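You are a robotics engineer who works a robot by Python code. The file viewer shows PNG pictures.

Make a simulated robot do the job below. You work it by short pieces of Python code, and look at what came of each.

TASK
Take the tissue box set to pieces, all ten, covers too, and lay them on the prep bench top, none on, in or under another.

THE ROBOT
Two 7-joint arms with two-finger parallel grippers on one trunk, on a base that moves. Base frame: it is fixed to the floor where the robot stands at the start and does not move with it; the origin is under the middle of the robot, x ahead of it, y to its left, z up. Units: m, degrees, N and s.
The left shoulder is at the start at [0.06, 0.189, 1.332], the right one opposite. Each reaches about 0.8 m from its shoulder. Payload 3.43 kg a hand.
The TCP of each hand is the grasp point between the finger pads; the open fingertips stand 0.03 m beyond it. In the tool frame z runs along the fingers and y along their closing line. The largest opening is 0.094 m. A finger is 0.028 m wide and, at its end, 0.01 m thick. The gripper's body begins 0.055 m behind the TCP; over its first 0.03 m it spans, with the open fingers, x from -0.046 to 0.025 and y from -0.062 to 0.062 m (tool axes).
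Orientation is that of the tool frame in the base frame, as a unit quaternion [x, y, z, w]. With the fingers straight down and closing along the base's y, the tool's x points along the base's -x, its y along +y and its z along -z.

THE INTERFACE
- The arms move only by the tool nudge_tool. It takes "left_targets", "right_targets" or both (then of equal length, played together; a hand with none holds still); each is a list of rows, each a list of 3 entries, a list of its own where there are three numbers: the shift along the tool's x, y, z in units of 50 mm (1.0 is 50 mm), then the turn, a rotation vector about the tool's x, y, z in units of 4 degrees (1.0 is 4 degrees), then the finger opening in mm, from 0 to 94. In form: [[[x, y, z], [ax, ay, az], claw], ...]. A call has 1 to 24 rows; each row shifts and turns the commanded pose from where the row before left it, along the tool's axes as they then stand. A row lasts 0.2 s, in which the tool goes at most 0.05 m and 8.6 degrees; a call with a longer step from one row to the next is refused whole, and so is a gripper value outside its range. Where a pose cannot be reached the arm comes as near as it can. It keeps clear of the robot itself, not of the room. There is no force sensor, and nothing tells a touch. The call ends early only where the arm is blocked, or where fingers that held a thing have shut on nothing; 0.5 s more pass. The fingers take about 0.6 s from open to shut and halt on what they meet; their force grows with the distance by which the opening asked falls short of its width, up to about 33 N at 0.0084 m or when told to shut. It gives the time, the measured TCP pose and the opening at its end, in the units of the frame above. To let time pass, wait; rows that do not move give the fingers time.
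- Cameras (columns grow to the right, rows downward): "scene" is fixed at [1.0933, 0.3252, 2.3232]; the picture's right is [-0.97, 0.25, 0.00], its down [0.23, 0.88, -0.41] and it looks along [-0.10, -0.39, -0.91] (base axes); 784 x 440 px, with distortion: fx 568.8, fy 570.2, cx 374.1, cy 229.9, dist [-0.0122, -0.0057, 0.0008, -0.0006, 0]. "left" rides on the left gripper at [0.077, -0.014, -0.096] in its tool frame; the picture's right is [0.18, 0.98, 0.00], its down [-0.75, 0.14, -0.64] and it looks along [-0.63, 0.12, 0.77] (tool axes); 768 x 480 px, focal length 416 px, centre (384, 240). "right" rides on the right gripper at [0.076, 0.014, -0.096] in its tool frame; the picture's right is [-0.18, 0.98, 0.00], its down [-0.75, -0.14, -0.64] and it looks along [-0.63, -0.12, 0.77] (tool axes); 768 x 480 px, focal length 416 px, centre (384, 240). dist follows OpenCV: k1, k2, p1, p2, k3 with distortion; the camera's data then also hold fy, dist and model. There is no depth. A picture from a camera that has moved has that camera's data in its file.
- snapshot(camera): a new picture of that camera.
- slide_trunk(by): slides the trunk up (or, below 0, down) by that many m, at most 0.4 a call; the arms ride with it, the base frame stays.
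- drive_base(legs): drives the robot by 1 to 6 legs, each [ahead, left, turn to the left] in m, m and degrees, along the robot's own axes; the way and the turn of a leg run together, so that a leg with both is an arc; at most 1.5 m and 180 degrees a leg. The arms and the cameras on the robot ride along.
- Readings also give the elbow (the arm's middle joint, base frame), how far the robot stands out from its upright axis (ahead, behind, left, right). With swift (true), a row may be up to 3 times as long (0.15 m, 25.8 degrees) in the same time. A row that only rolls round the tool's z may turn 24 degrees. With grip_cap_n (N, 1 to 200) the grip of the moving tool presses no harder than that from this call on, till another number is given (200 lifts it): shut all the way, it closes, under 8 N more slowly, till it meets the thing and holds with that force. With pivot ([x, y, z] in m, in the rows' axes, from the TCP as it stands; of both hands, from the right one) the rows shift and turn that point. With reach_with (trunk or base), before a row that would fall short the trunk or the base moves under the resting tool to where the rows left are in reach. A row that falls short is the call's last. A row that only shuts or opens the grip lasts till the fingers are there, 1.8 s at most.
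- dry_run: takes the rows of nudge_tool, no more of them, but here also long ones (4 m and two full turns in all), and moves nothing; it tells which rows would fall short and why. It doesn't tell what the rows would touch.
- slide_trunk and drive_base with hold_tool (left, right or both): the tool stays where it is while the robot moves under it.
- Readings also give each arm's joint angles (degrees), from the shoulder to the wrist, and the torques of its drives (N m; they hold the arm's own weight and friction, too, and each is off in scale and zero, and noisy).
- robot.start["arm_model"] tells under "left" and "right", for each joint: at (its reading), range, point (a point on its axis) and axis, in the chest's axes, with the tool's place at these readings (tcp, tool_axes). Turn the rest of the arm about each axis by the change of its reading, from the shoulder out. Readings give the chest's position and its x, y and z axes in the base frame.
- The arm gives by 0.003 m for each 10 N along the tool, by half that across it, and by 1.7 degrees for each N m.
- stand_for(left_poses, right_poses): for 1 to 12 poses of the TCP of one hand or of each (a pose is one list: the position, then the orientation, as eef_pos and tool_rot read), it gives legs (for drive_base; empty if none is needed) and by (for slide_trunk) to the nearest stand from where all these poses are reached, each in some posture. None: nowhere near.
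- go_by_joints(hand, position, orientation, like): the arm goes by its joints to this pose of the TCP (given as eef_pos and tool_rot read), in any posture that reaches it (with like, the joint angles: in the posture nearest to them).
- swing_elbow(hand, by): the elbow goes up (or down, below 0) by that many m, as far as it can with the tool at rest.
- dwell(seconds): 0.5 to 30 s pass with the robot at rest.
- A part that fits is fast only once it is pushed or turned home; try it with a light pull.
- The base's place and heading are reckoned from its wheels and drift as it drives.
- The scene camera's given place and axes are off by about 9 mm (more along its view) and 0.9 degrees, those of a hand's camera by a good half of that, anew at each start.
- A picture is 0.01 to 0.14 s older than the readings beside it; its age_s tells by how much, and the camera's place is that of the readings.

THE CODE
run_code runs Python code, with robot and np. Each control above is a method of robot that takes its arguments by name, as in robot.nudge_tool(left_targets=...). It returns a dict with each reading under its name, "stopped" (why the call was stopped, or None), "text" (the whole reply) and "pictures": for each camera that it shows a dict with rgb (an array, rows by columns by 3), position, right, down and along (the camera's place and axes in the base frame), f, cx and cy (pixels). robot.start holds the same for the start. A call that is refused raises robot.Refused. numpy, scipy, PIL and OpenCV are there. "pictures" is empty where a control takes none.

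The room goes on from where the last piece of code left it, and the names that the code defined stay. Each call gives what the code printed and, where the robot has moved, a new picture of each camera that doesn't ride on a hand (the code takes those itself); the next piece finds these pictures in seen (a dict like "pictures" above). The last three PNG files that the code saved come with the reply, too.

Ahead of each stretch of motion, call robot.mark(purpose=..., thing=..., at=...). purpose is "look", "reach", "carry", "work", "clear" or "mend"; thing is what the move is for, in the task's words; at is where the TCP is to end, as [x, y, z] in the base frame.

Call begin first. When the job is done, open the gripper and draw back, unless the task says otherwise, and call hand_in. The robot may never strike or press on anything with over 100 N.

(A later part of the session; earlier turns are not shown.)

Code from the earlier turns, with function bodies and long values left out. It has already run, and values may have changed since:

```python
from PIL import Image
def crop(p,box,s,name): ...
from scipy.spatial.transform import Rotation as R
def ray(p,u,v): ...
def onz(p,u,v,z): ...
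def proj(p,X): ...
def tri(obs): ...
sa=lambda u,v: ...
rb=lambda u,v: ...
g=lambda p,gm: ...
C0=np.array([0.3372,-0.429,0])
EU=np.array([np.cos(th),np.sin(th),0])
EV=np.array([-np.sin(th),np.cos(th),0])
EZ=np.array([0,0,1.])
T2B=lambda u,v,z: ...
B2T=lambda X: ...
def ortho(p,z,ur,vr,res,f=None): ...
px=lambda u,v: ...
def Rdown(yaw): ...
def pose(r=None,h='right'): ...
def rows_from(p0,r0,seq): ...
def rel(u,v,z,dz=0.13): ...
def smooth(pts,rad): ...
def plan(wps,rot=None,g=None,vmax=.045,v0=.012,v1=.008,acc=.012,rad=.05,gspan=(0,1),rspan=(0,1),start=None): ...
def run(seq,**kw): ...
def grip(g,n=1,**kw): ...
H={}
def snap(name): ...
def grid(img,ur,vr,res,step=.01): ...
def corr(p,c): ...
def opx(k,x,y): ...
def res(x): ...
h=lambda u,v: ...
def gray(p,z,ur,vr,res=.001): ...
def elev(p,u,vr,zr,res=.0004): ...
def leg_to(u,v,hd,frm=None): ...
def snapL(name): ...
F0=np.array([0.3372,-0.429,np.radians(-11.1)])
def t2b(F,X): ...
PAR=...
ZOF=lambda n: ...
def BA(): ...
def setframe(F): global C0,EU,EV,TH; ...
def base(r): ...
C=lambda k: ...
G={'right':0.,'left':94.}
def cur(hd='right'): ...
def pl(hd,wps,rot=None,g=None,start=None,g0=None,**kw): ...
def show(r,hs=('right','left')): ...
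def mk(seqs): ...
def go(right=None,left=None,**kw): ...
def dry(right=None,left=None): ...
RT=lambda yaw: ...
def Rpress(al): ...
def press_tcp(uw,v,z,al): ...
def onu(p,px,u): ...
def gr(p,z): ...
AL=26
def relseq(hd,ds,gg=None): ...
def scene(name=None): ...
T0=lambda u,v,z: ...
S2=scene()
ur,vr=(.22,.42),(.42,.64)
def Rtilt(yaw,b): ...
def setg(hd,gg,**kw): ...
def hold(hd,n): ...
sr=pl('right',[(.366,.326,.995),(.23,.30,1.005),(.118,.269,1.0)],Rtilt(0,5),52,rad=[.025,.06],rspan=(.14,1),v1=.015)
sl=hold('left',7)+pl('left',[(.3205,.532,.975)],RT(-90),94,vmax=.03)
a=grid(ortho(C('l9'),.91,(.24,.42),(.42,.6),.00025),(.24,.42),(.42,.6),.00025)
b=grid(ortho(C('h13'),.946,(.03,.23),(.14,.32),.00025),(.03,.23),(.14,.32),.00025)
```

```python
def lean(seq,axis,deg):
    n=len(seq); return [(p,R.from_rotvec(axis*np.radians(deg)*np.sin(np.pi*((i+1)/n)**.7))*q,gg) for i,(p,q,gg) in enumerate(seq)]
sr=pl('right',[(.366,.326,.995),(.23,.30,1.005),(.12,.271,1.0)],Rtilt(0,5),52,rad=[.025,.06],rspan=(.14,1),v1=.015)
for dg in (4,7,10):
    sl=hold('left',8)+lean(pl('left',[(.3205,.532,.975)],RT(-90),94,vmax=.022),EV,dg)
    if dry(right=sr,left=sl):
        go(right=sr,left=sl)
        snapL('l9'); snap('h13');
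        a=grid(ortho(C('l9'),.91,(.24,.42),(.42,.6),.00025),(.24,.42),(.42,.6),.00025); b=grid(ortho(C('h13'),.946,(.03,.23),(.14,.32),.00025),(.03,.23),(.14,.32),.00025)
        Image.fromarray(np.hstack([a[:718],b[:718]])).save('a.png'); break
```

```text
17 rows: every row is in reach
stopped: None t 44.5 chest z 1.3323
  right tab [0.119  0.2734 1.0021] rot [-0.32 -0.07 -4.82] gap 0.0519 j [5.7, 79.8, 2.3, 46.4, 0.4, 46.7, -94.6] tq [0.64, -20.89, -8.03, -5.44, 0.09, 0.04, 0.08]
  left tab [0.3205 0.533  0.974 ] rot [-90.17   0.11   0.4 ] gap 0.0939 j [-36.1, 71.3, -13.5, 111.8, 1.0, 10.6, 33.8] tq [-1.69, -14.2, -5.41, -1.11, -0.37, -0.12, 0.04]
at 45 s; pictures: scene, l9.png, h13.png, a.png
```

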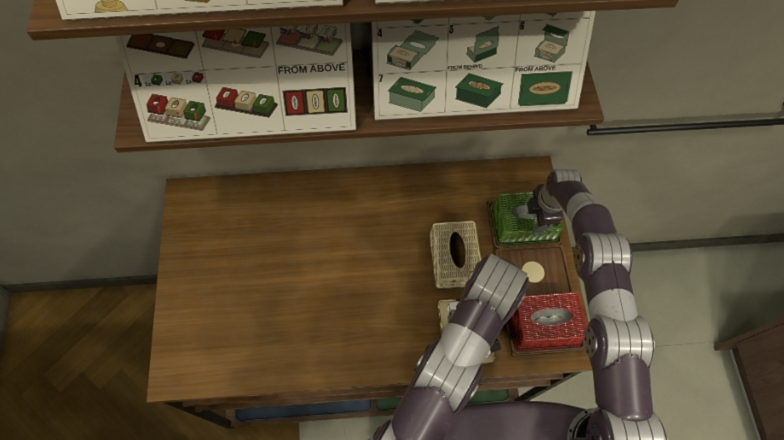

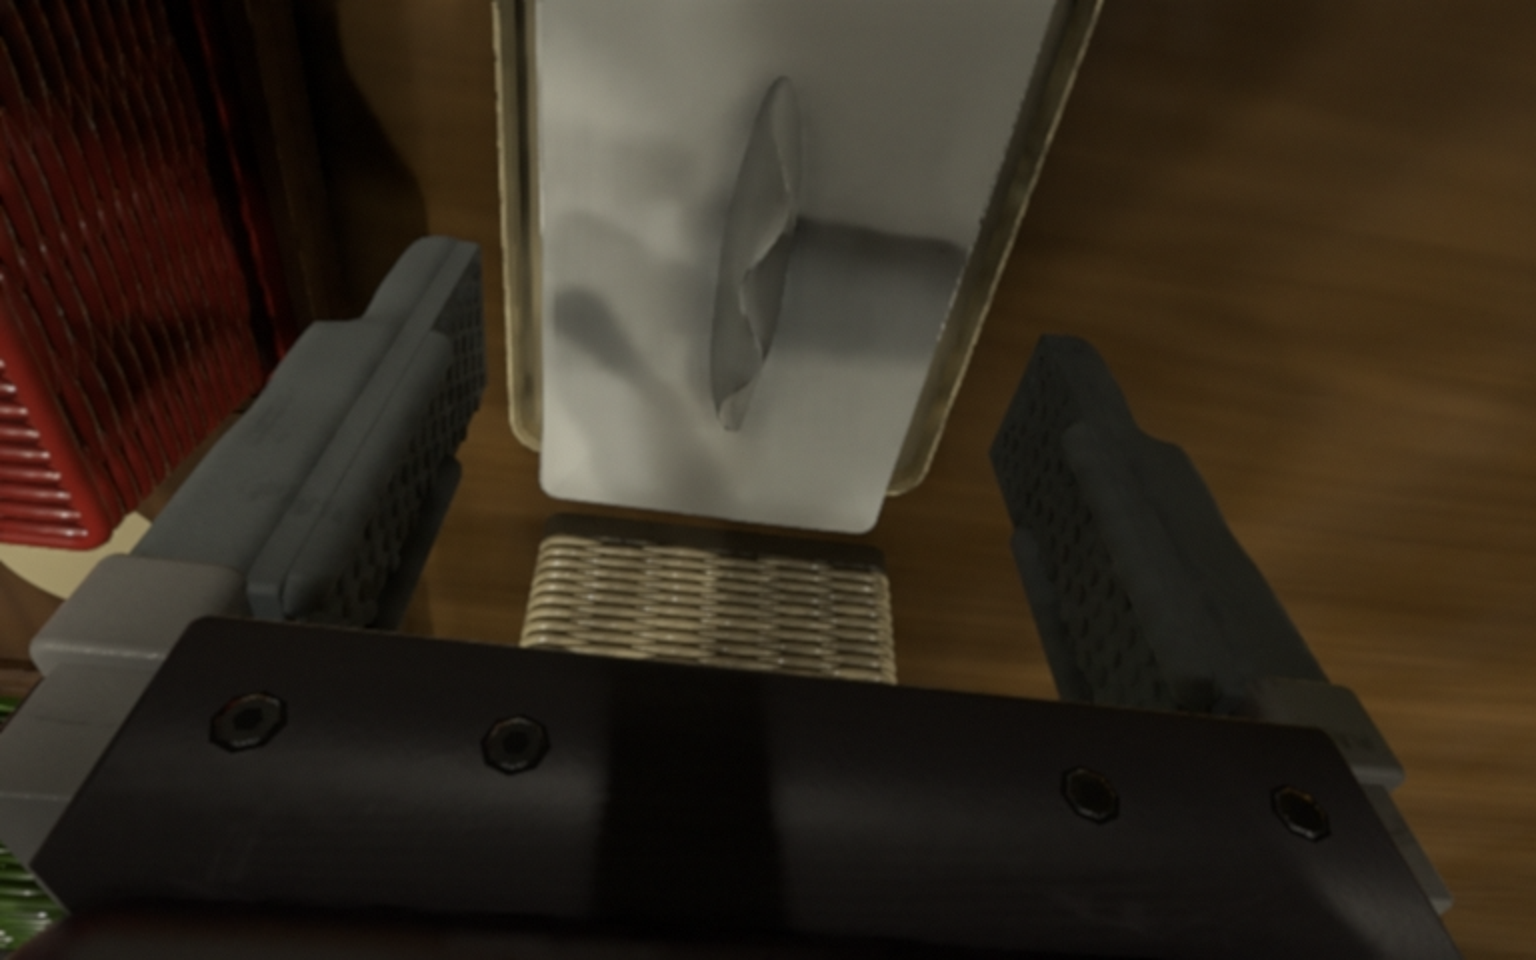

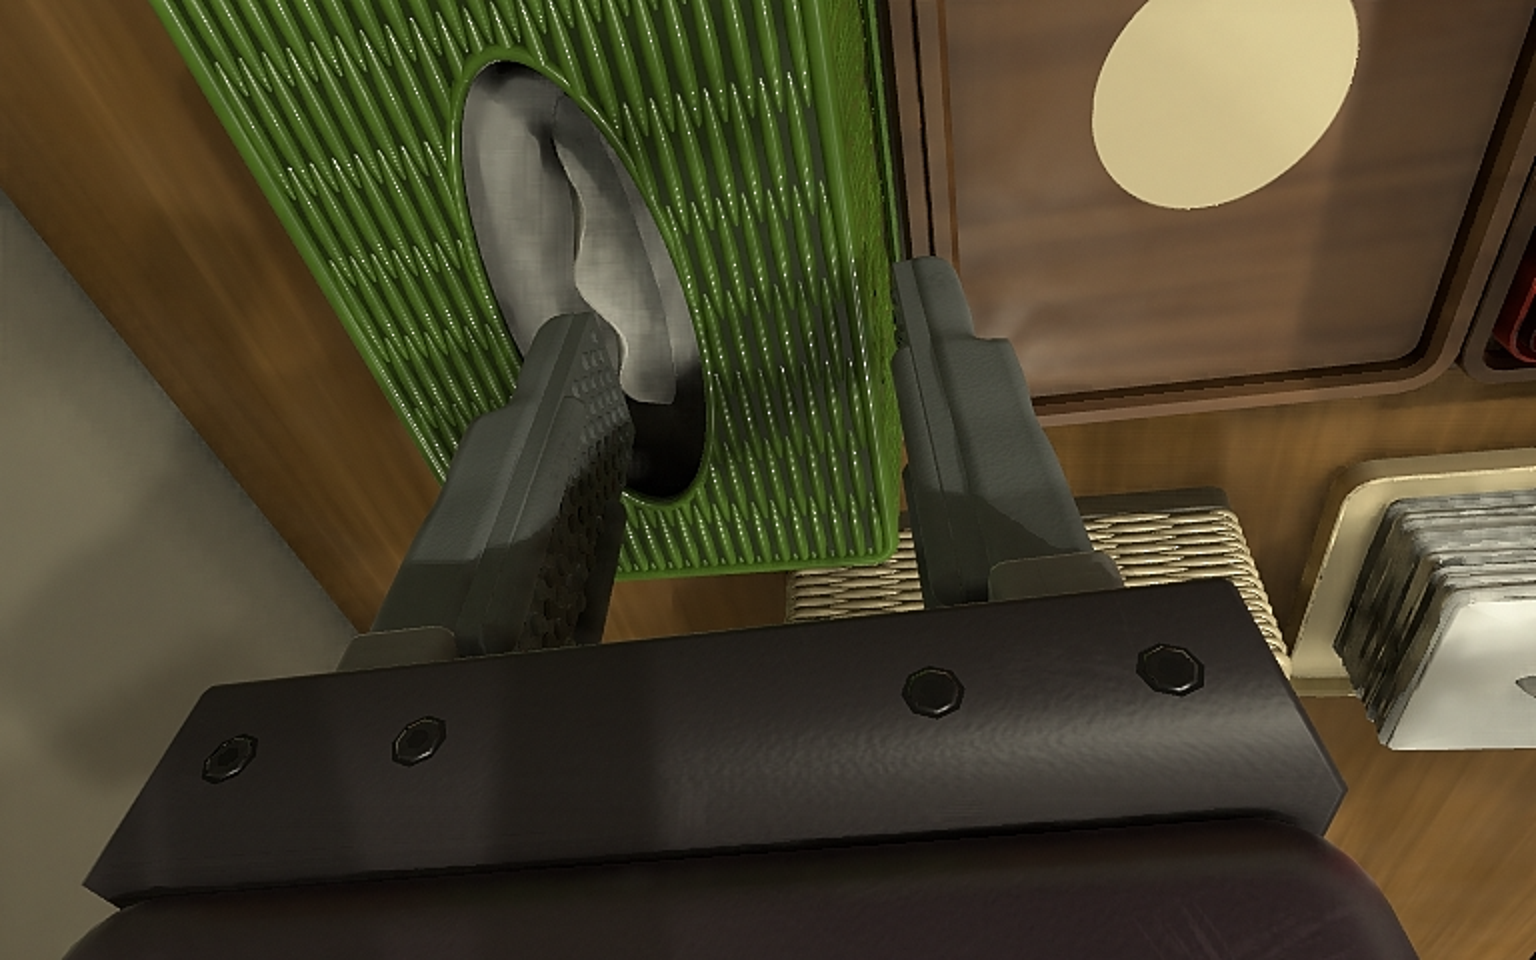

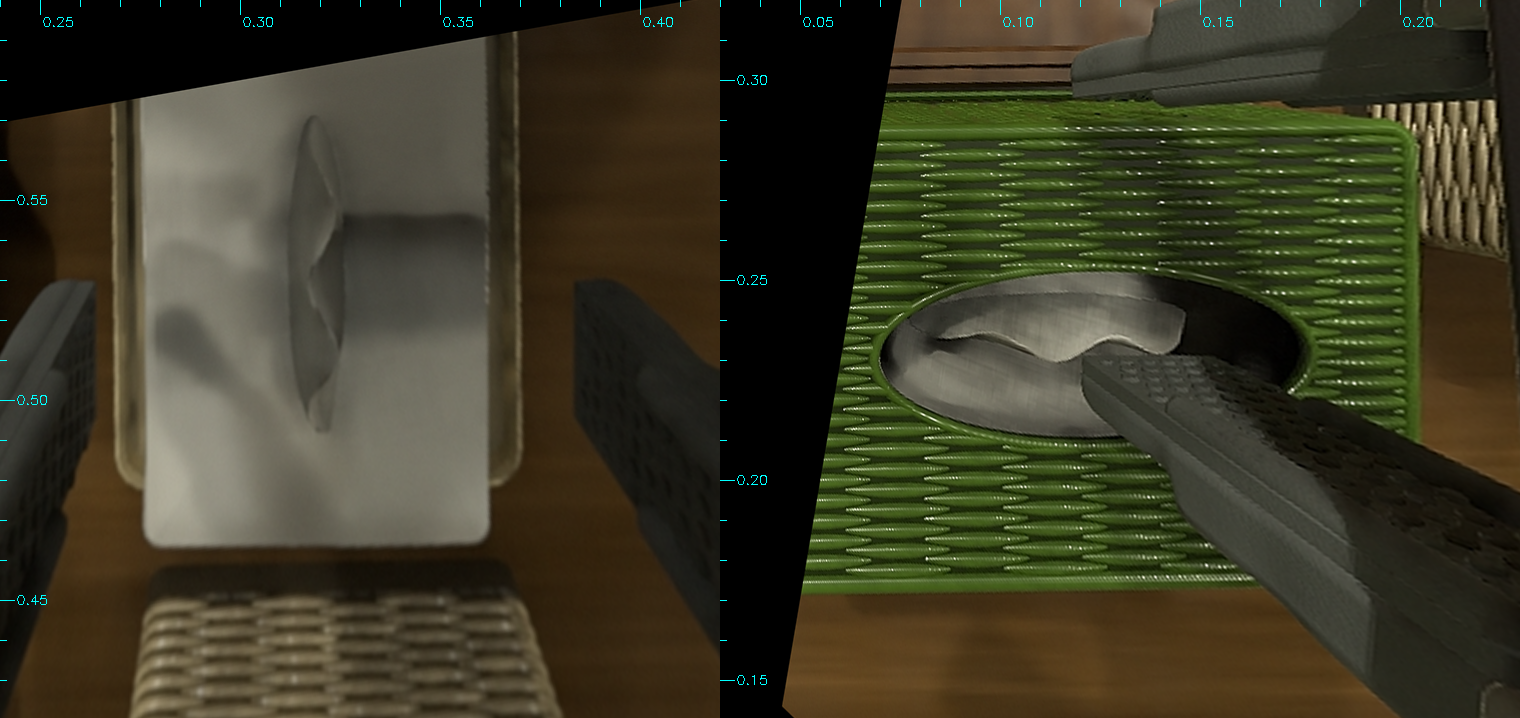

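```python
sl=pl('left',[(.3195,.532,.955),(.3195,.532,.909)],RT(-90),94,rad=.01,vmax=.016,v1=.006)
sr=pl('right',[(.122,.273,.98),(.122,.272,.959)],Rtilt(0,5),52,rad=.01,vmax=.014,v1=.005)
if dry(right=sr,left=sl):
    r=go(right=sr,left=sl)
    if not r['stopped']: setg('left',0,grip_cap_n=15)
snapL('l10'); snap('h14');
```

```text
5 rows: every row is in reach
stopped: None t 46.8 chest z 1.3326
  right tab [0.121  0.2718 0.9718] rot [ 0.27  0.22 -7.03] gap 0.051 j [5.5, 85.6, 1.9, 41.6, 0.6, 44.1, -95.0] tq [-1.04, -7.3, -2.16, -0.63, 0.25, -0.63, 0.12]
  left tab [0.32   0.529  0.9128] rot [-90.17  -0.01  -0.16] gap 0.0939 j [-35.7, 81.6, -11.7, 101.7, -0.4, 8.2, 34.8] tq [-1.22, -14.3, -5.1, -0.47, -0.39, -0.17, 0.01]
stopped: None t 47.7 chest z 1.3326
  left tab [0.3202 0.5294 0.9129] rot [-89.92   0.05  -0.41] gap 0.0922 j [-35.7, 81.5, -11.6, 101.9, -1.1, 7.9, 35.9] tq [-0.92, -14.55, -5.49, -1.1, -0.29, -0.12, -0.08]
at 48 s; pictures: scene, l10.png, h14.png
```

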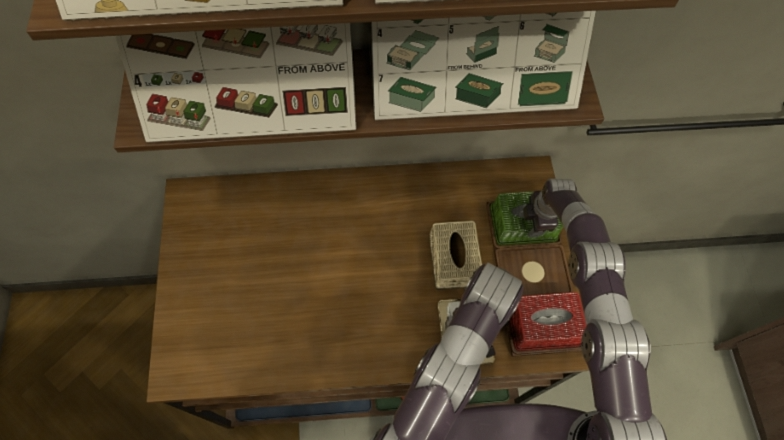

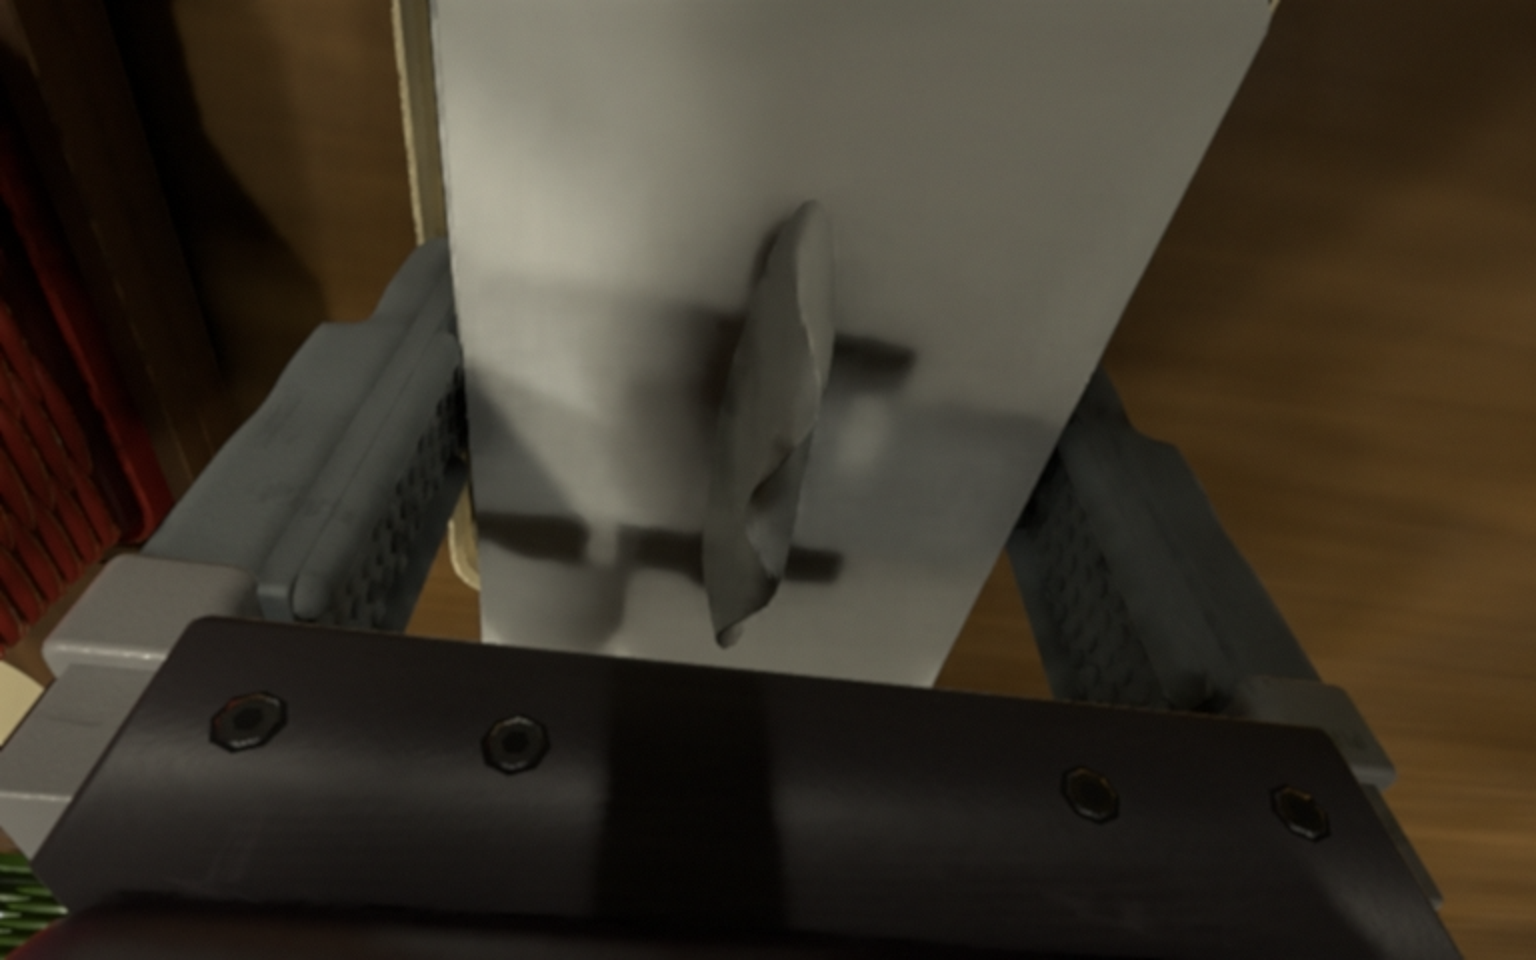

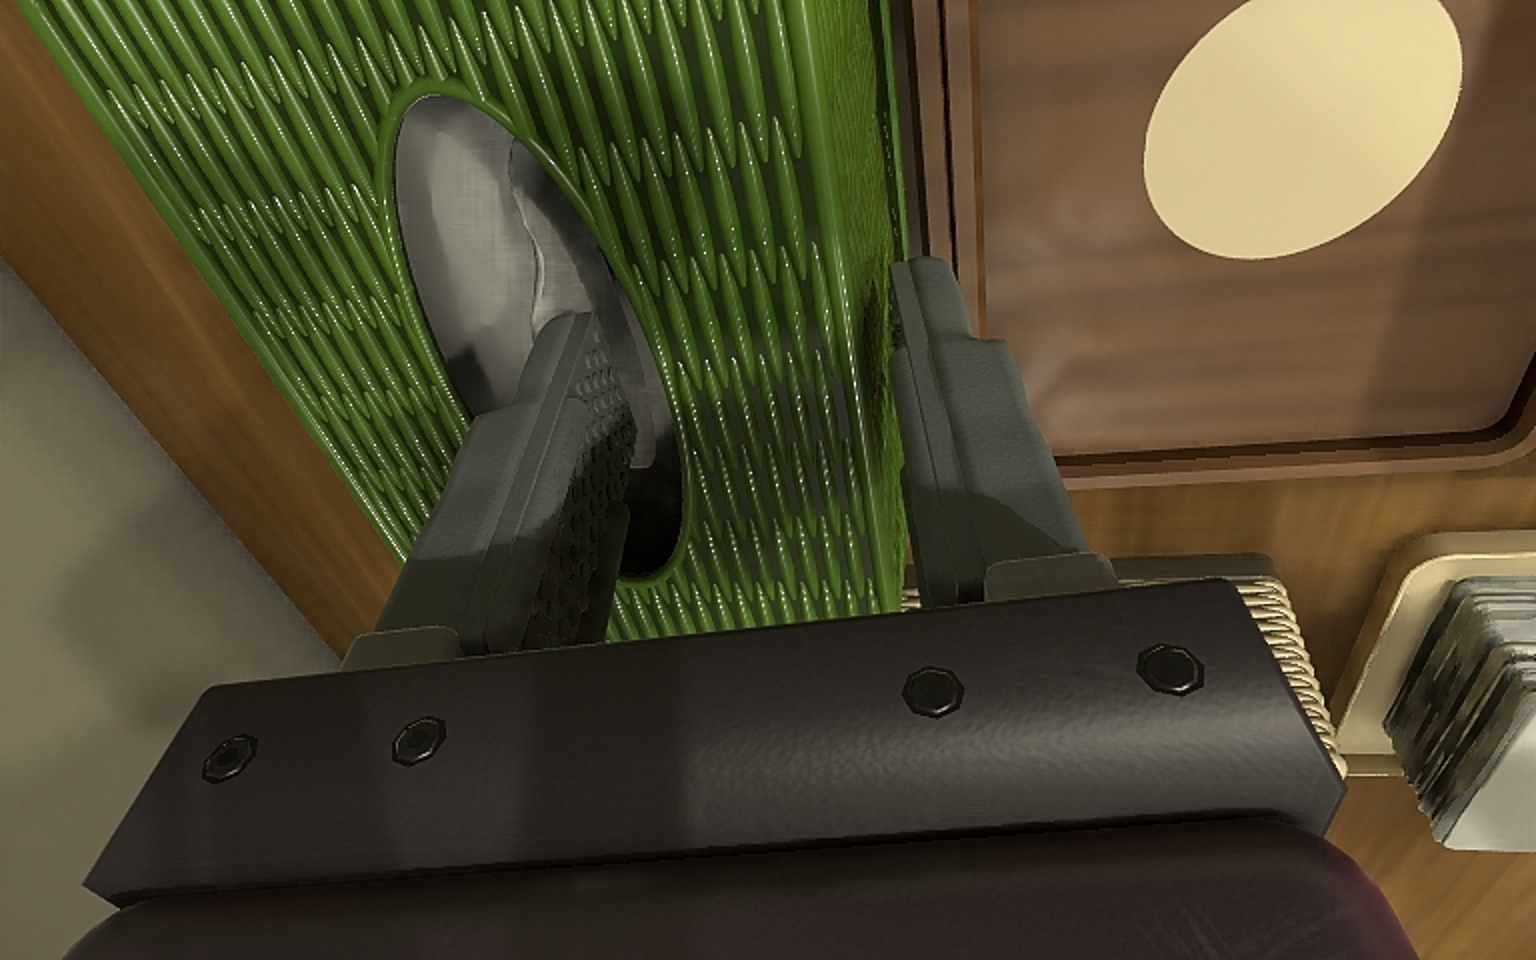

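```python
robot.mark(purpose='mend',thing='green cover',at=list(T2B(.122,.273,.959)))
p,q=cur('right')
sq=[(p+d[0]*EU+d[1]*EV+d[2]*EZ,q,gg) for d,gg in [((0,0,.009),52),((0,.001,.018),44),((0,.001,.018),44)]]
go(right=sq); snap('h15');
Image.fromarray(grid(ortho(C('h15'),.946,(.03,.23),(.14,.32),.00025),(.03,.23),(.14,.32),.00025)).save('a.png')
```

```text
stopped: None t 48.7 chest z 1.3329
  right tab [0.1235 0.2739 0.9779] rot [ 0.15  0.23 -5.18] gap 0.0439 j [5.3, 83.7, 2.2, 43.2, 0.2, 45.7, -94.5] tq [0.08, -20.13, -8.1, -5.4, 0.01, -0.02, 0.08]
  left tab [0.3191 0.5271 0.9121] rot [-89.84   0.06  -0.25] gap 0.0922 j [-35.9, 81.1, -11.5, 102.4, -1.1, 7.6, 36.0] tq [-1.36, -13.47, -4.61, -0.49, -0.48, -0.19, 0.02]
at 49 s; pictures: scene, h15.png, a.png
```

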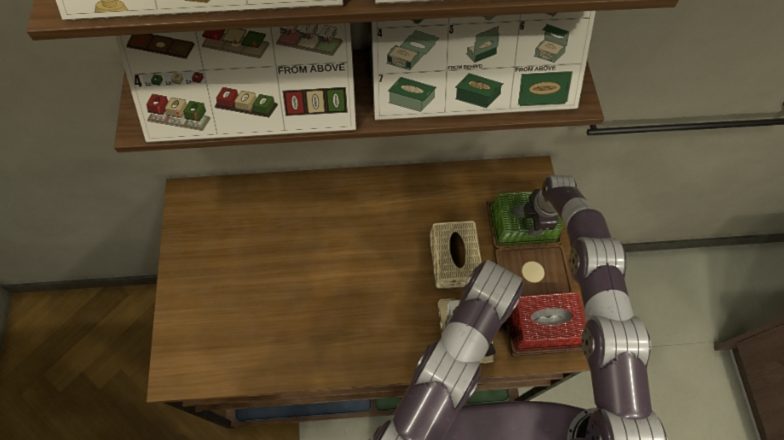

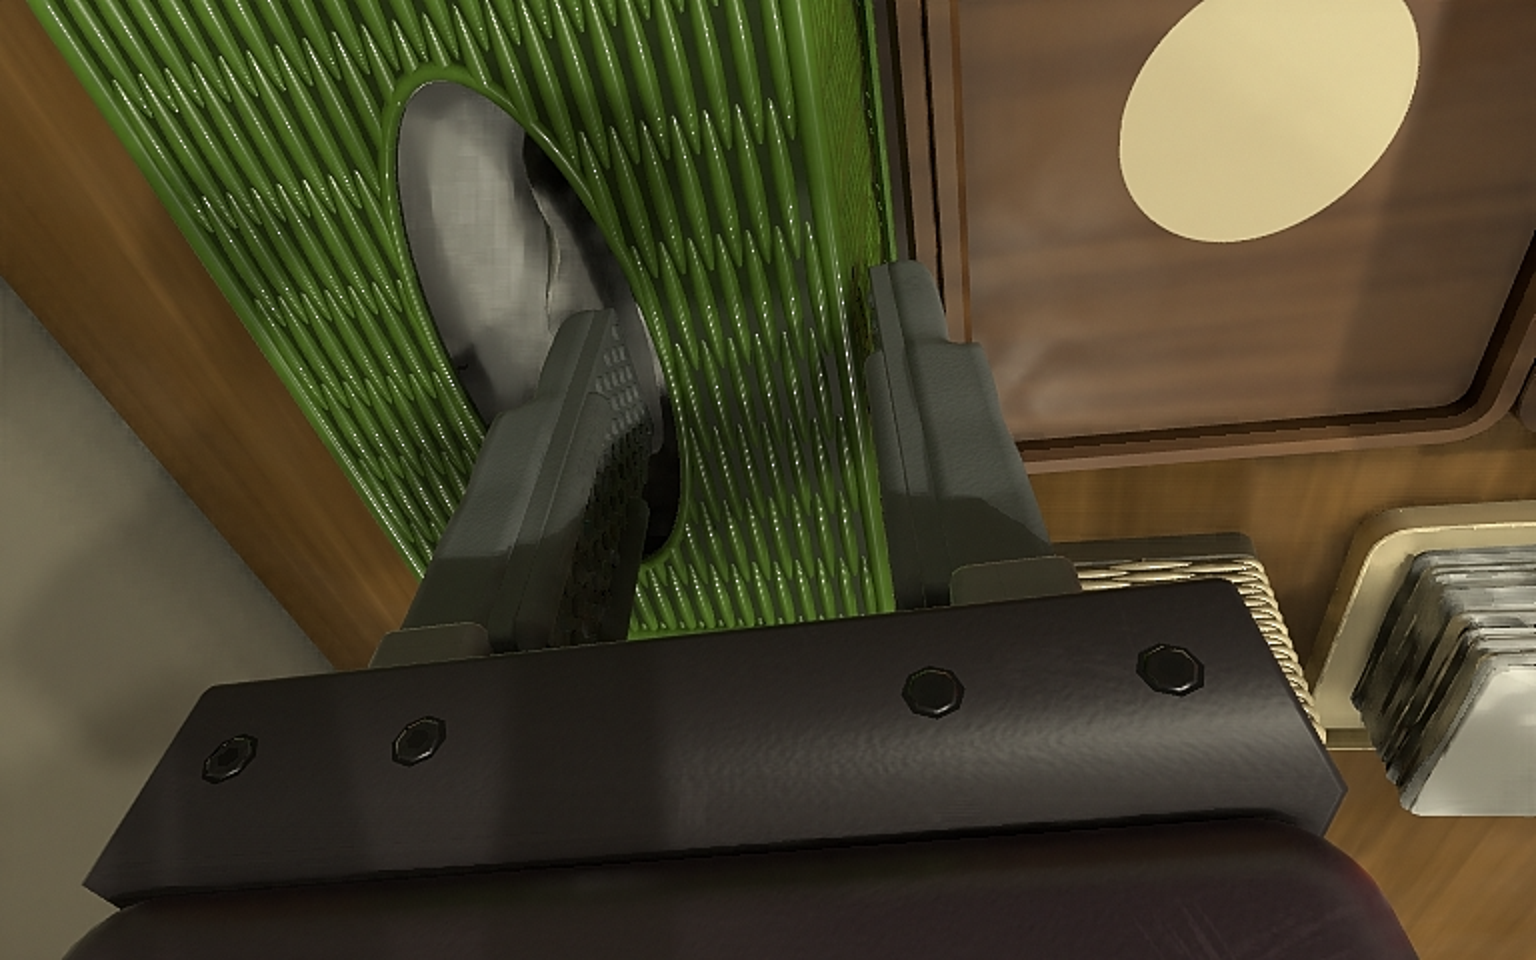

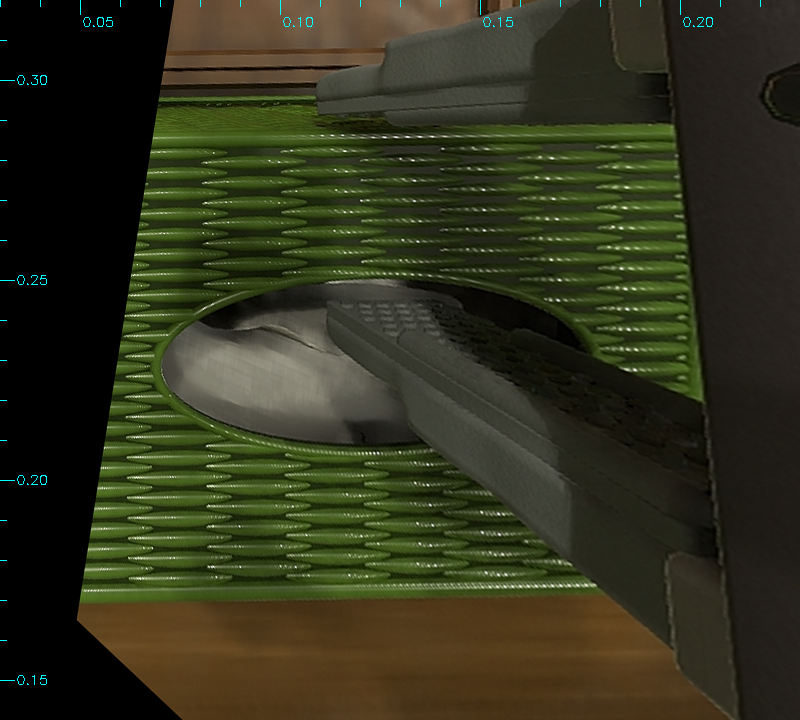

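```python
ur,vr=(.06,.19),(.2,.262)
Image.fromarray(np.vstack([grid(ortho(C(k),.9445,ur,vr,.00015),ur,vr,.00015,) for k in ('h13','h14','h15')])).save('a.png')
for k in ('h13','h14','h15'): print(B2T(C(k)['position']),[B2T(H[k]['position']+H[k]['rot'].apply(np.array([0,y,.03])-[.076,.014,-.096])) for y in (-H[k]['gap']/2-.01,-H[k]['gap']/2,H[k]['gap']/2)])
```

```text
[0.0413 0.2998 1.1012] [array([0.1197, 0.2348, 0.9766]), array([0.1198, 0.2448, 0.9757]), array([0.1201, 0.2965, 0.9714])]
[0.0429 0.3018 1.0689] [array([0.1213, 0.2332, 0.9464]), array([0.1212, 0.2431, 0.9451]), array([0.121 , 0.2937, 0.9389])]
[0.0448 0.2992 1.0773] [array([0.123 , 0.2379, 0.9522]), array([0.1229, 0.2479, 0.9513]), array([0.1228, 0.2916, 0.9474])]
at 49 s; pictures: a.png
```

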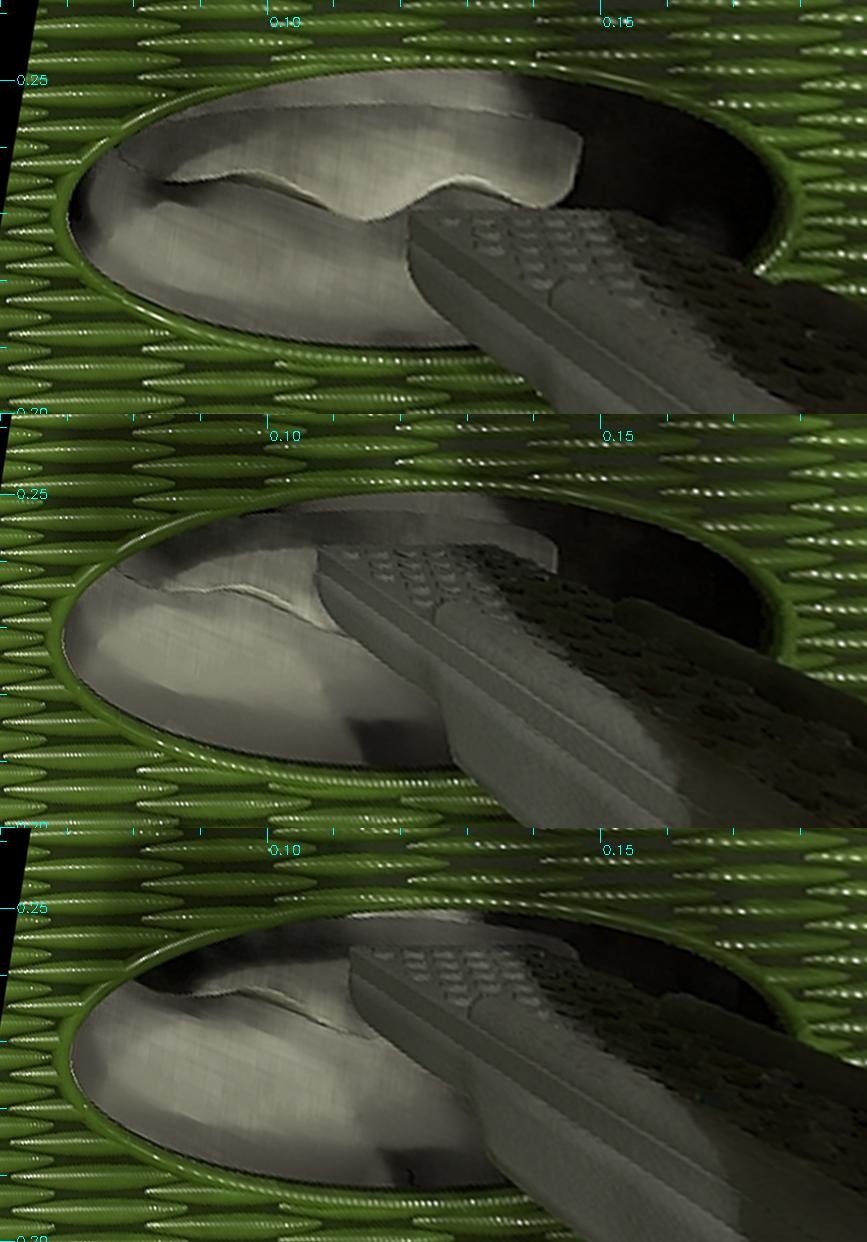

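```python
robot.mark(purpose='reach',thing='green cover',at=list(T2B(.123,.273,.958)))
r=go(right=relseq('right',[(0,0,-.006),(0,0,-.012)]))
if r['right_joint torques'][1]<-17.5:
    r=go(right=relseq('right',[(0,-.0004,-.004),(0,-.0008,-.008)]))
    if r['right_joint torques'][1]<-16: setg('right',0)
snap('h16');
```

```text
stopped: None t 49.5 chest z 1.333
  right tab [0.1225 0.2727 0.9644] rot [ 0.15  0.13 -5.06] gap 0.0439 j [5.4, 87.1, 1.2, 40.2, 0.2, 46.3, -94.6] tq [0.71, -20.91, -7.52, -4.7, 0.08, -0.09, 0.08]
  left tab [0.3191 0.5273 0.9121] rot [-89.84   0.06  -0.25] gap 0.0922 j [-35.9, 81.1, -11.5, 102.5, -1.1, 7.5, 36.0] tq [-1.13, -13.41, -5.45, -0.76, -0.28, -0.28, -0.08]
stopped: None t 50.2 chest z 1.333
  right tab [0.1218 0.2704 0.9567] rot [ 0.15  0.13 -5.06] gap 0.0442 j [5.4, 89.9, 0.1, 37.4, 0.2, 47.5, -94.5] tq [0.25, -20.65, -8.27, -5.58, 0.03, -0.33, 0.12]
  left tab [0.3191 0.5273 0.9121] rot [-89.84   0.06  -0.25] gap 0.0922 j [-35.9, 81.1, -11.5, 102.4, -1.2, 7.5, 36.1] tq [-1.47, -13.83, -5.07, -1.03, -0.15, 0.01, -0.17]
stopped: None t 51.4 chest z 1.333
  right tab [0.1227 0.2738 0.9568] rot [ 0.27  0.27 -4.5 ] gap 0.0394 j [5.4, 90.1, -0.1, 37.2, 0.3, 48.2, -94.8] tq [-0.11, -22.23, -9.4, -6.98, 0.13, -0.81, 0.07]
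at 51 s; pictures: scene, h16.png
```

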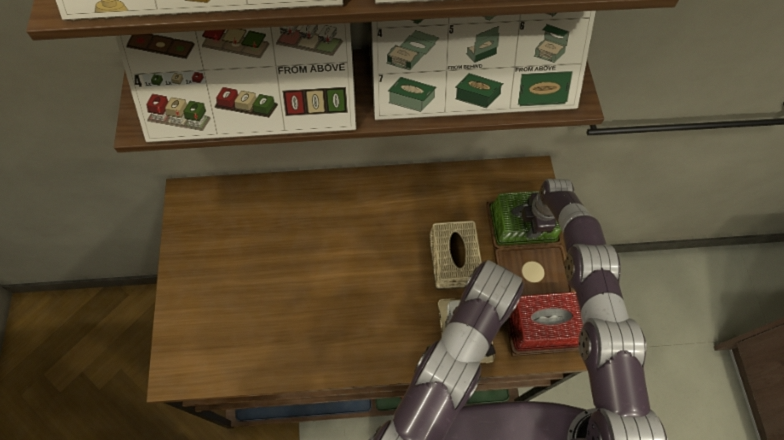

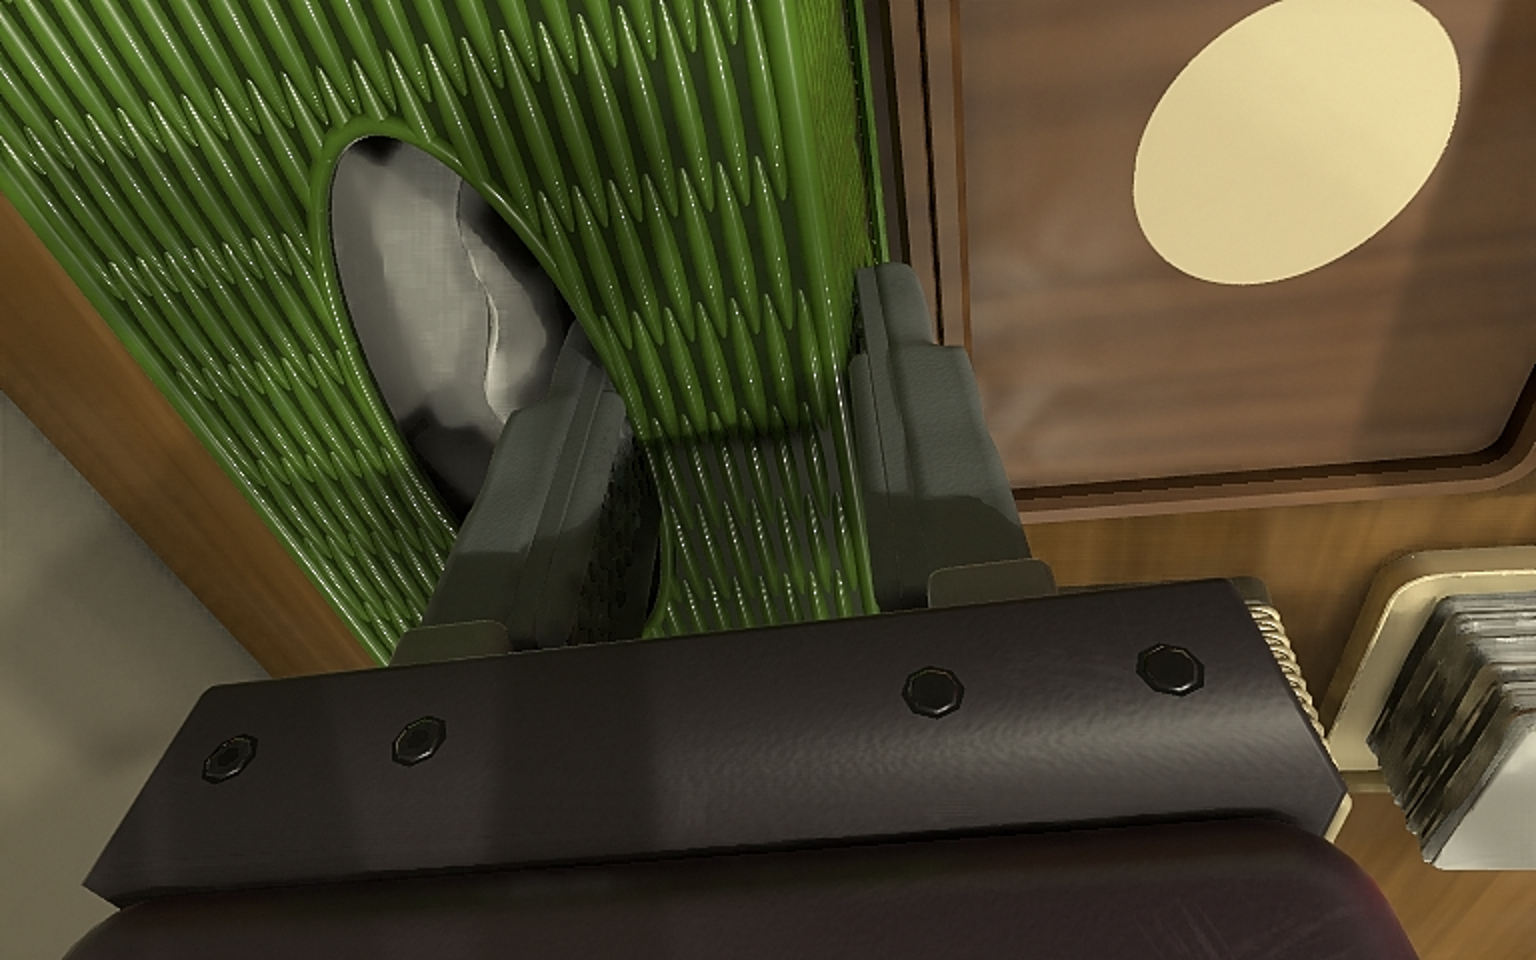

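```python
robot.mark(purpose='carry',thing='tissue pack of the cream box',at=list(T2B(.94,.53,.909)))
sl=pl('left',[(.32,.527,.96),(.43,.52,.965),(.6,.475,.965),(.94,.53,.955),(.94,.53,.911)],RT(-90),0,rad=[.02,.05,.1,.025],v1=.004,acc=.01,v0=.008)
if dry(left=sl): go(left=sl)
snapL('l11');
```

```text
20 rows: every row is in reach
stopped: None t 55.7 chest z 1.3331
  right tab [0.1245 0.2722 0.9558] rot [ 0.38  0.28 -4.39] gap 0.0392 j [5.4, 90.8, -0.5, 36.4, 0.1, 49.0, -94.7] tq [-0.36, -23.26, -9.8, -7.6, 0.12, -1.62, 0.15]
  left tab [0.9398 0.5305 0.9101] rot [-89.84   0.15  -0.17] gap 0.0923 j [50.3, 94.0, -12.8, 62.4, 0.6, 36.3, -51.7] tq [-0.05, -15.65, -7.32, -2.26, -0.41, -0.35, -0.14]
at 56 s; pictures: scene, l11.png
```

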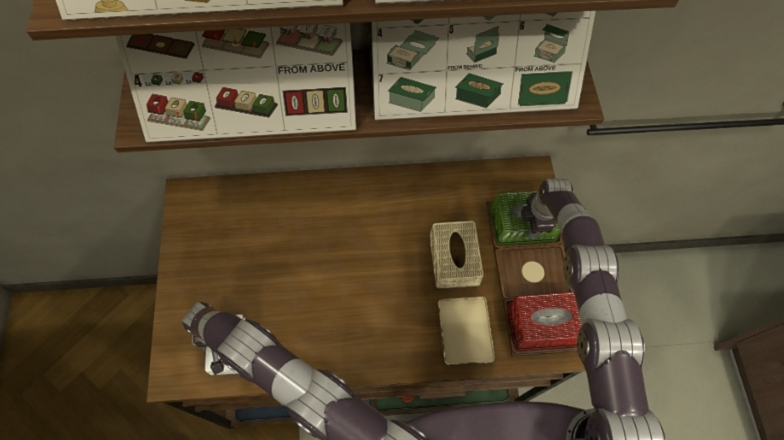

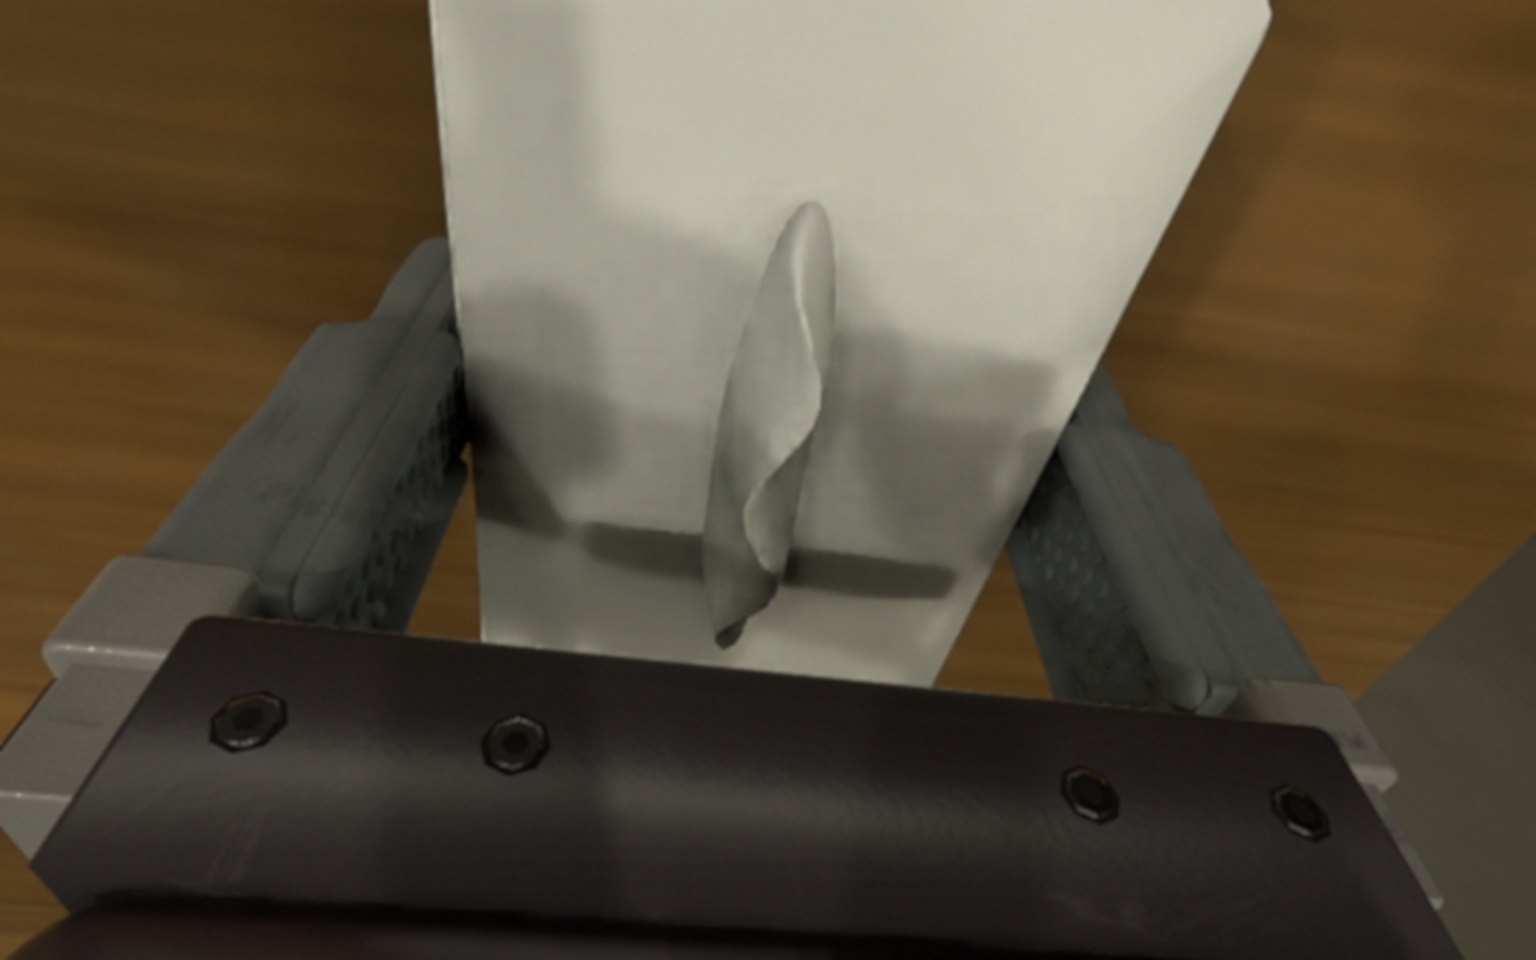

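```python
robot.mark(purpose='clear',thing='tissue pack of the cream box',at=list(T2B(.94,.53,.975)))
setg('left',94)
go(left=relseq('left',[(0,0,z) for z in (.006,.016,.03,.048,.066)]))
snapL('l12');
```

```text
stopped: None t 57.3 chest z 1.333
  left tab [0.9394 0.5333 0.908 ] rot [-90.    -0.01  -0.16] gap 0.0942 j [50.4, 93.3, -12.5, 63.5, 0.4, 35.4, -51.8] tq [-1.48, -16.82, -7.34, -2.53, -0.27, -0.11, -0.03]
stopped: None t 58.6 chest z 1.333
  right tab [0.1246 0.2722 0.9557] rot [ 0.38  0.29 -4.27] gap 0.0392 j [5.4, 91.0, -0.7, 36.2, 0.1, 49.2, -94.7] tq [-0.16, -24.16, -9.61, -7.54, 0.3, -1.45, 0.07]
  left tab [0.9407 0.5334 0.976 ] rot [-90.    -0.01  -0.16] gap 0.0942 j [50.5, 81.8, -12.1, 73.6, 0.4, 36.4, -51.9] tq [-0.98, -16.11, -7.66, -2.92, -0.41, -0.08, 0.06]
at 59 s; pictures: scene, l12.png
```

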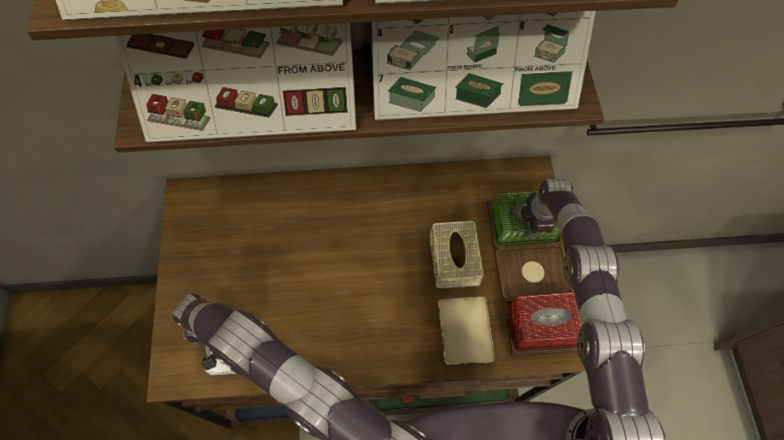

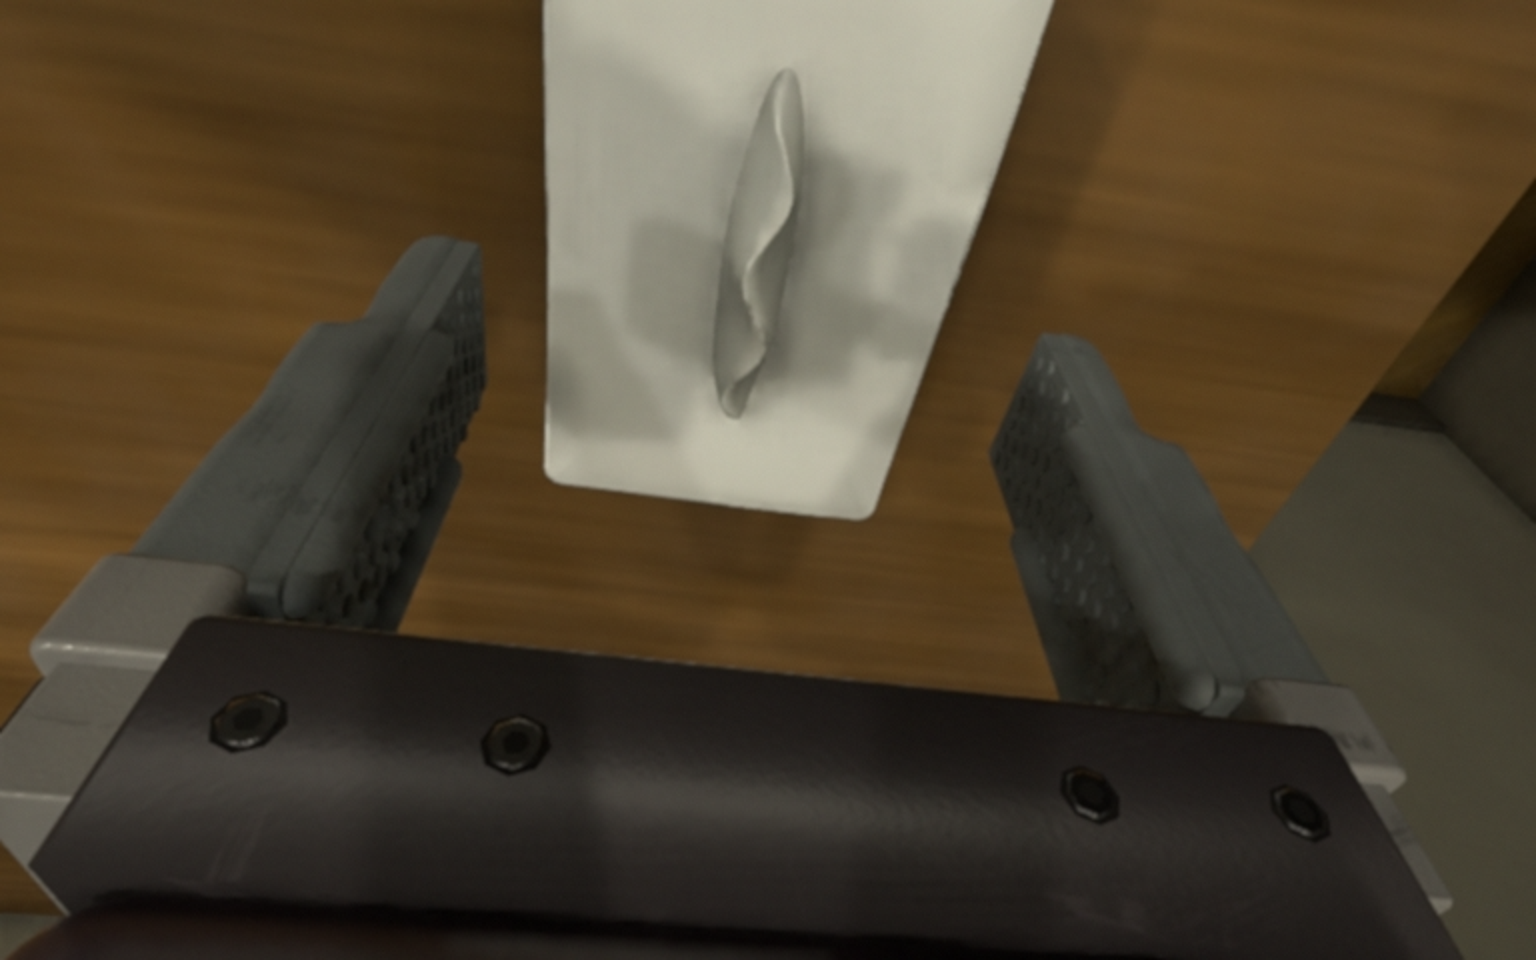

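```python
robot.mark(purpose='carry',thing='green tissue box',at=list(T2B(.525,.525,.944)))
sr=pl('right',[(.1235,.273,.99),(.13,.37,1.075),(.20,.48,1.08)],RT(-90),0,rad=[.015,.04],rspan=(.48,1),v0=.006,vmax=.035)
sr=[(p,q,gg) for p,q,gg in sr]
sl=pl('left',[(.7,.52,1.0),(.42,.55,1.0)],Rpress(AL),80,rad=.1,rspan=(.05,1))
print(len(sr),len(sl))
if dry(right=sr,left=sl): go(right=sr,left=sl)
snapL('l13'); snap('h17');
```

```text
27 15
27 rows: every row is in reach
stopped: None t 64.6 chest z 1.3322
  right tab [0.1892 0.4675 1.077 ] rot [-80.27   0.36  -0.87] gap 0.0371 j [-2.9, 36.4, 17.8, 105.1, -1.2, 19.6, -4.7] tq [-0.05, -15.69, -6.39, -2.49, -0.01, -0.04, 0.1]
  left tab [0.4215 0.5511 0.9988] rot [-179.71   25.83    0.12] gap 0.0801 j [-7.2, 24.4, 63.6, 83.6, 78.9, 26.3, -160.7] tq [-0.96, -9.61, -5.89, -0.78, -0.27, 0.3, -0.04]
stopped: None t 65.6 chest z 1.3322
  right tab [0.1985 0.4833 1.0775] rot [-90.     0.1   -0.98] gap 0.0371 j [-4.3, 34.3, 19.1, 107.9, -0.6, 17.6, 6.0] tq [0.52, -14.55, -6.46, -2.9, 0.05, 0.1, 0.07]
  left tab [0.4214 0.5514 0.9989] rot [-179.71   25.83    0.12] gap 0.0801 j [-7.2, 24.5, 63.6, 83.6, 78.9, 26.3, -160.7] tq [-1.14, -10.09, -5.38, -1.09, -0.19, 0.31, -0.03]
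at 66 s; pictures: scene, l13.png, h17.png
```

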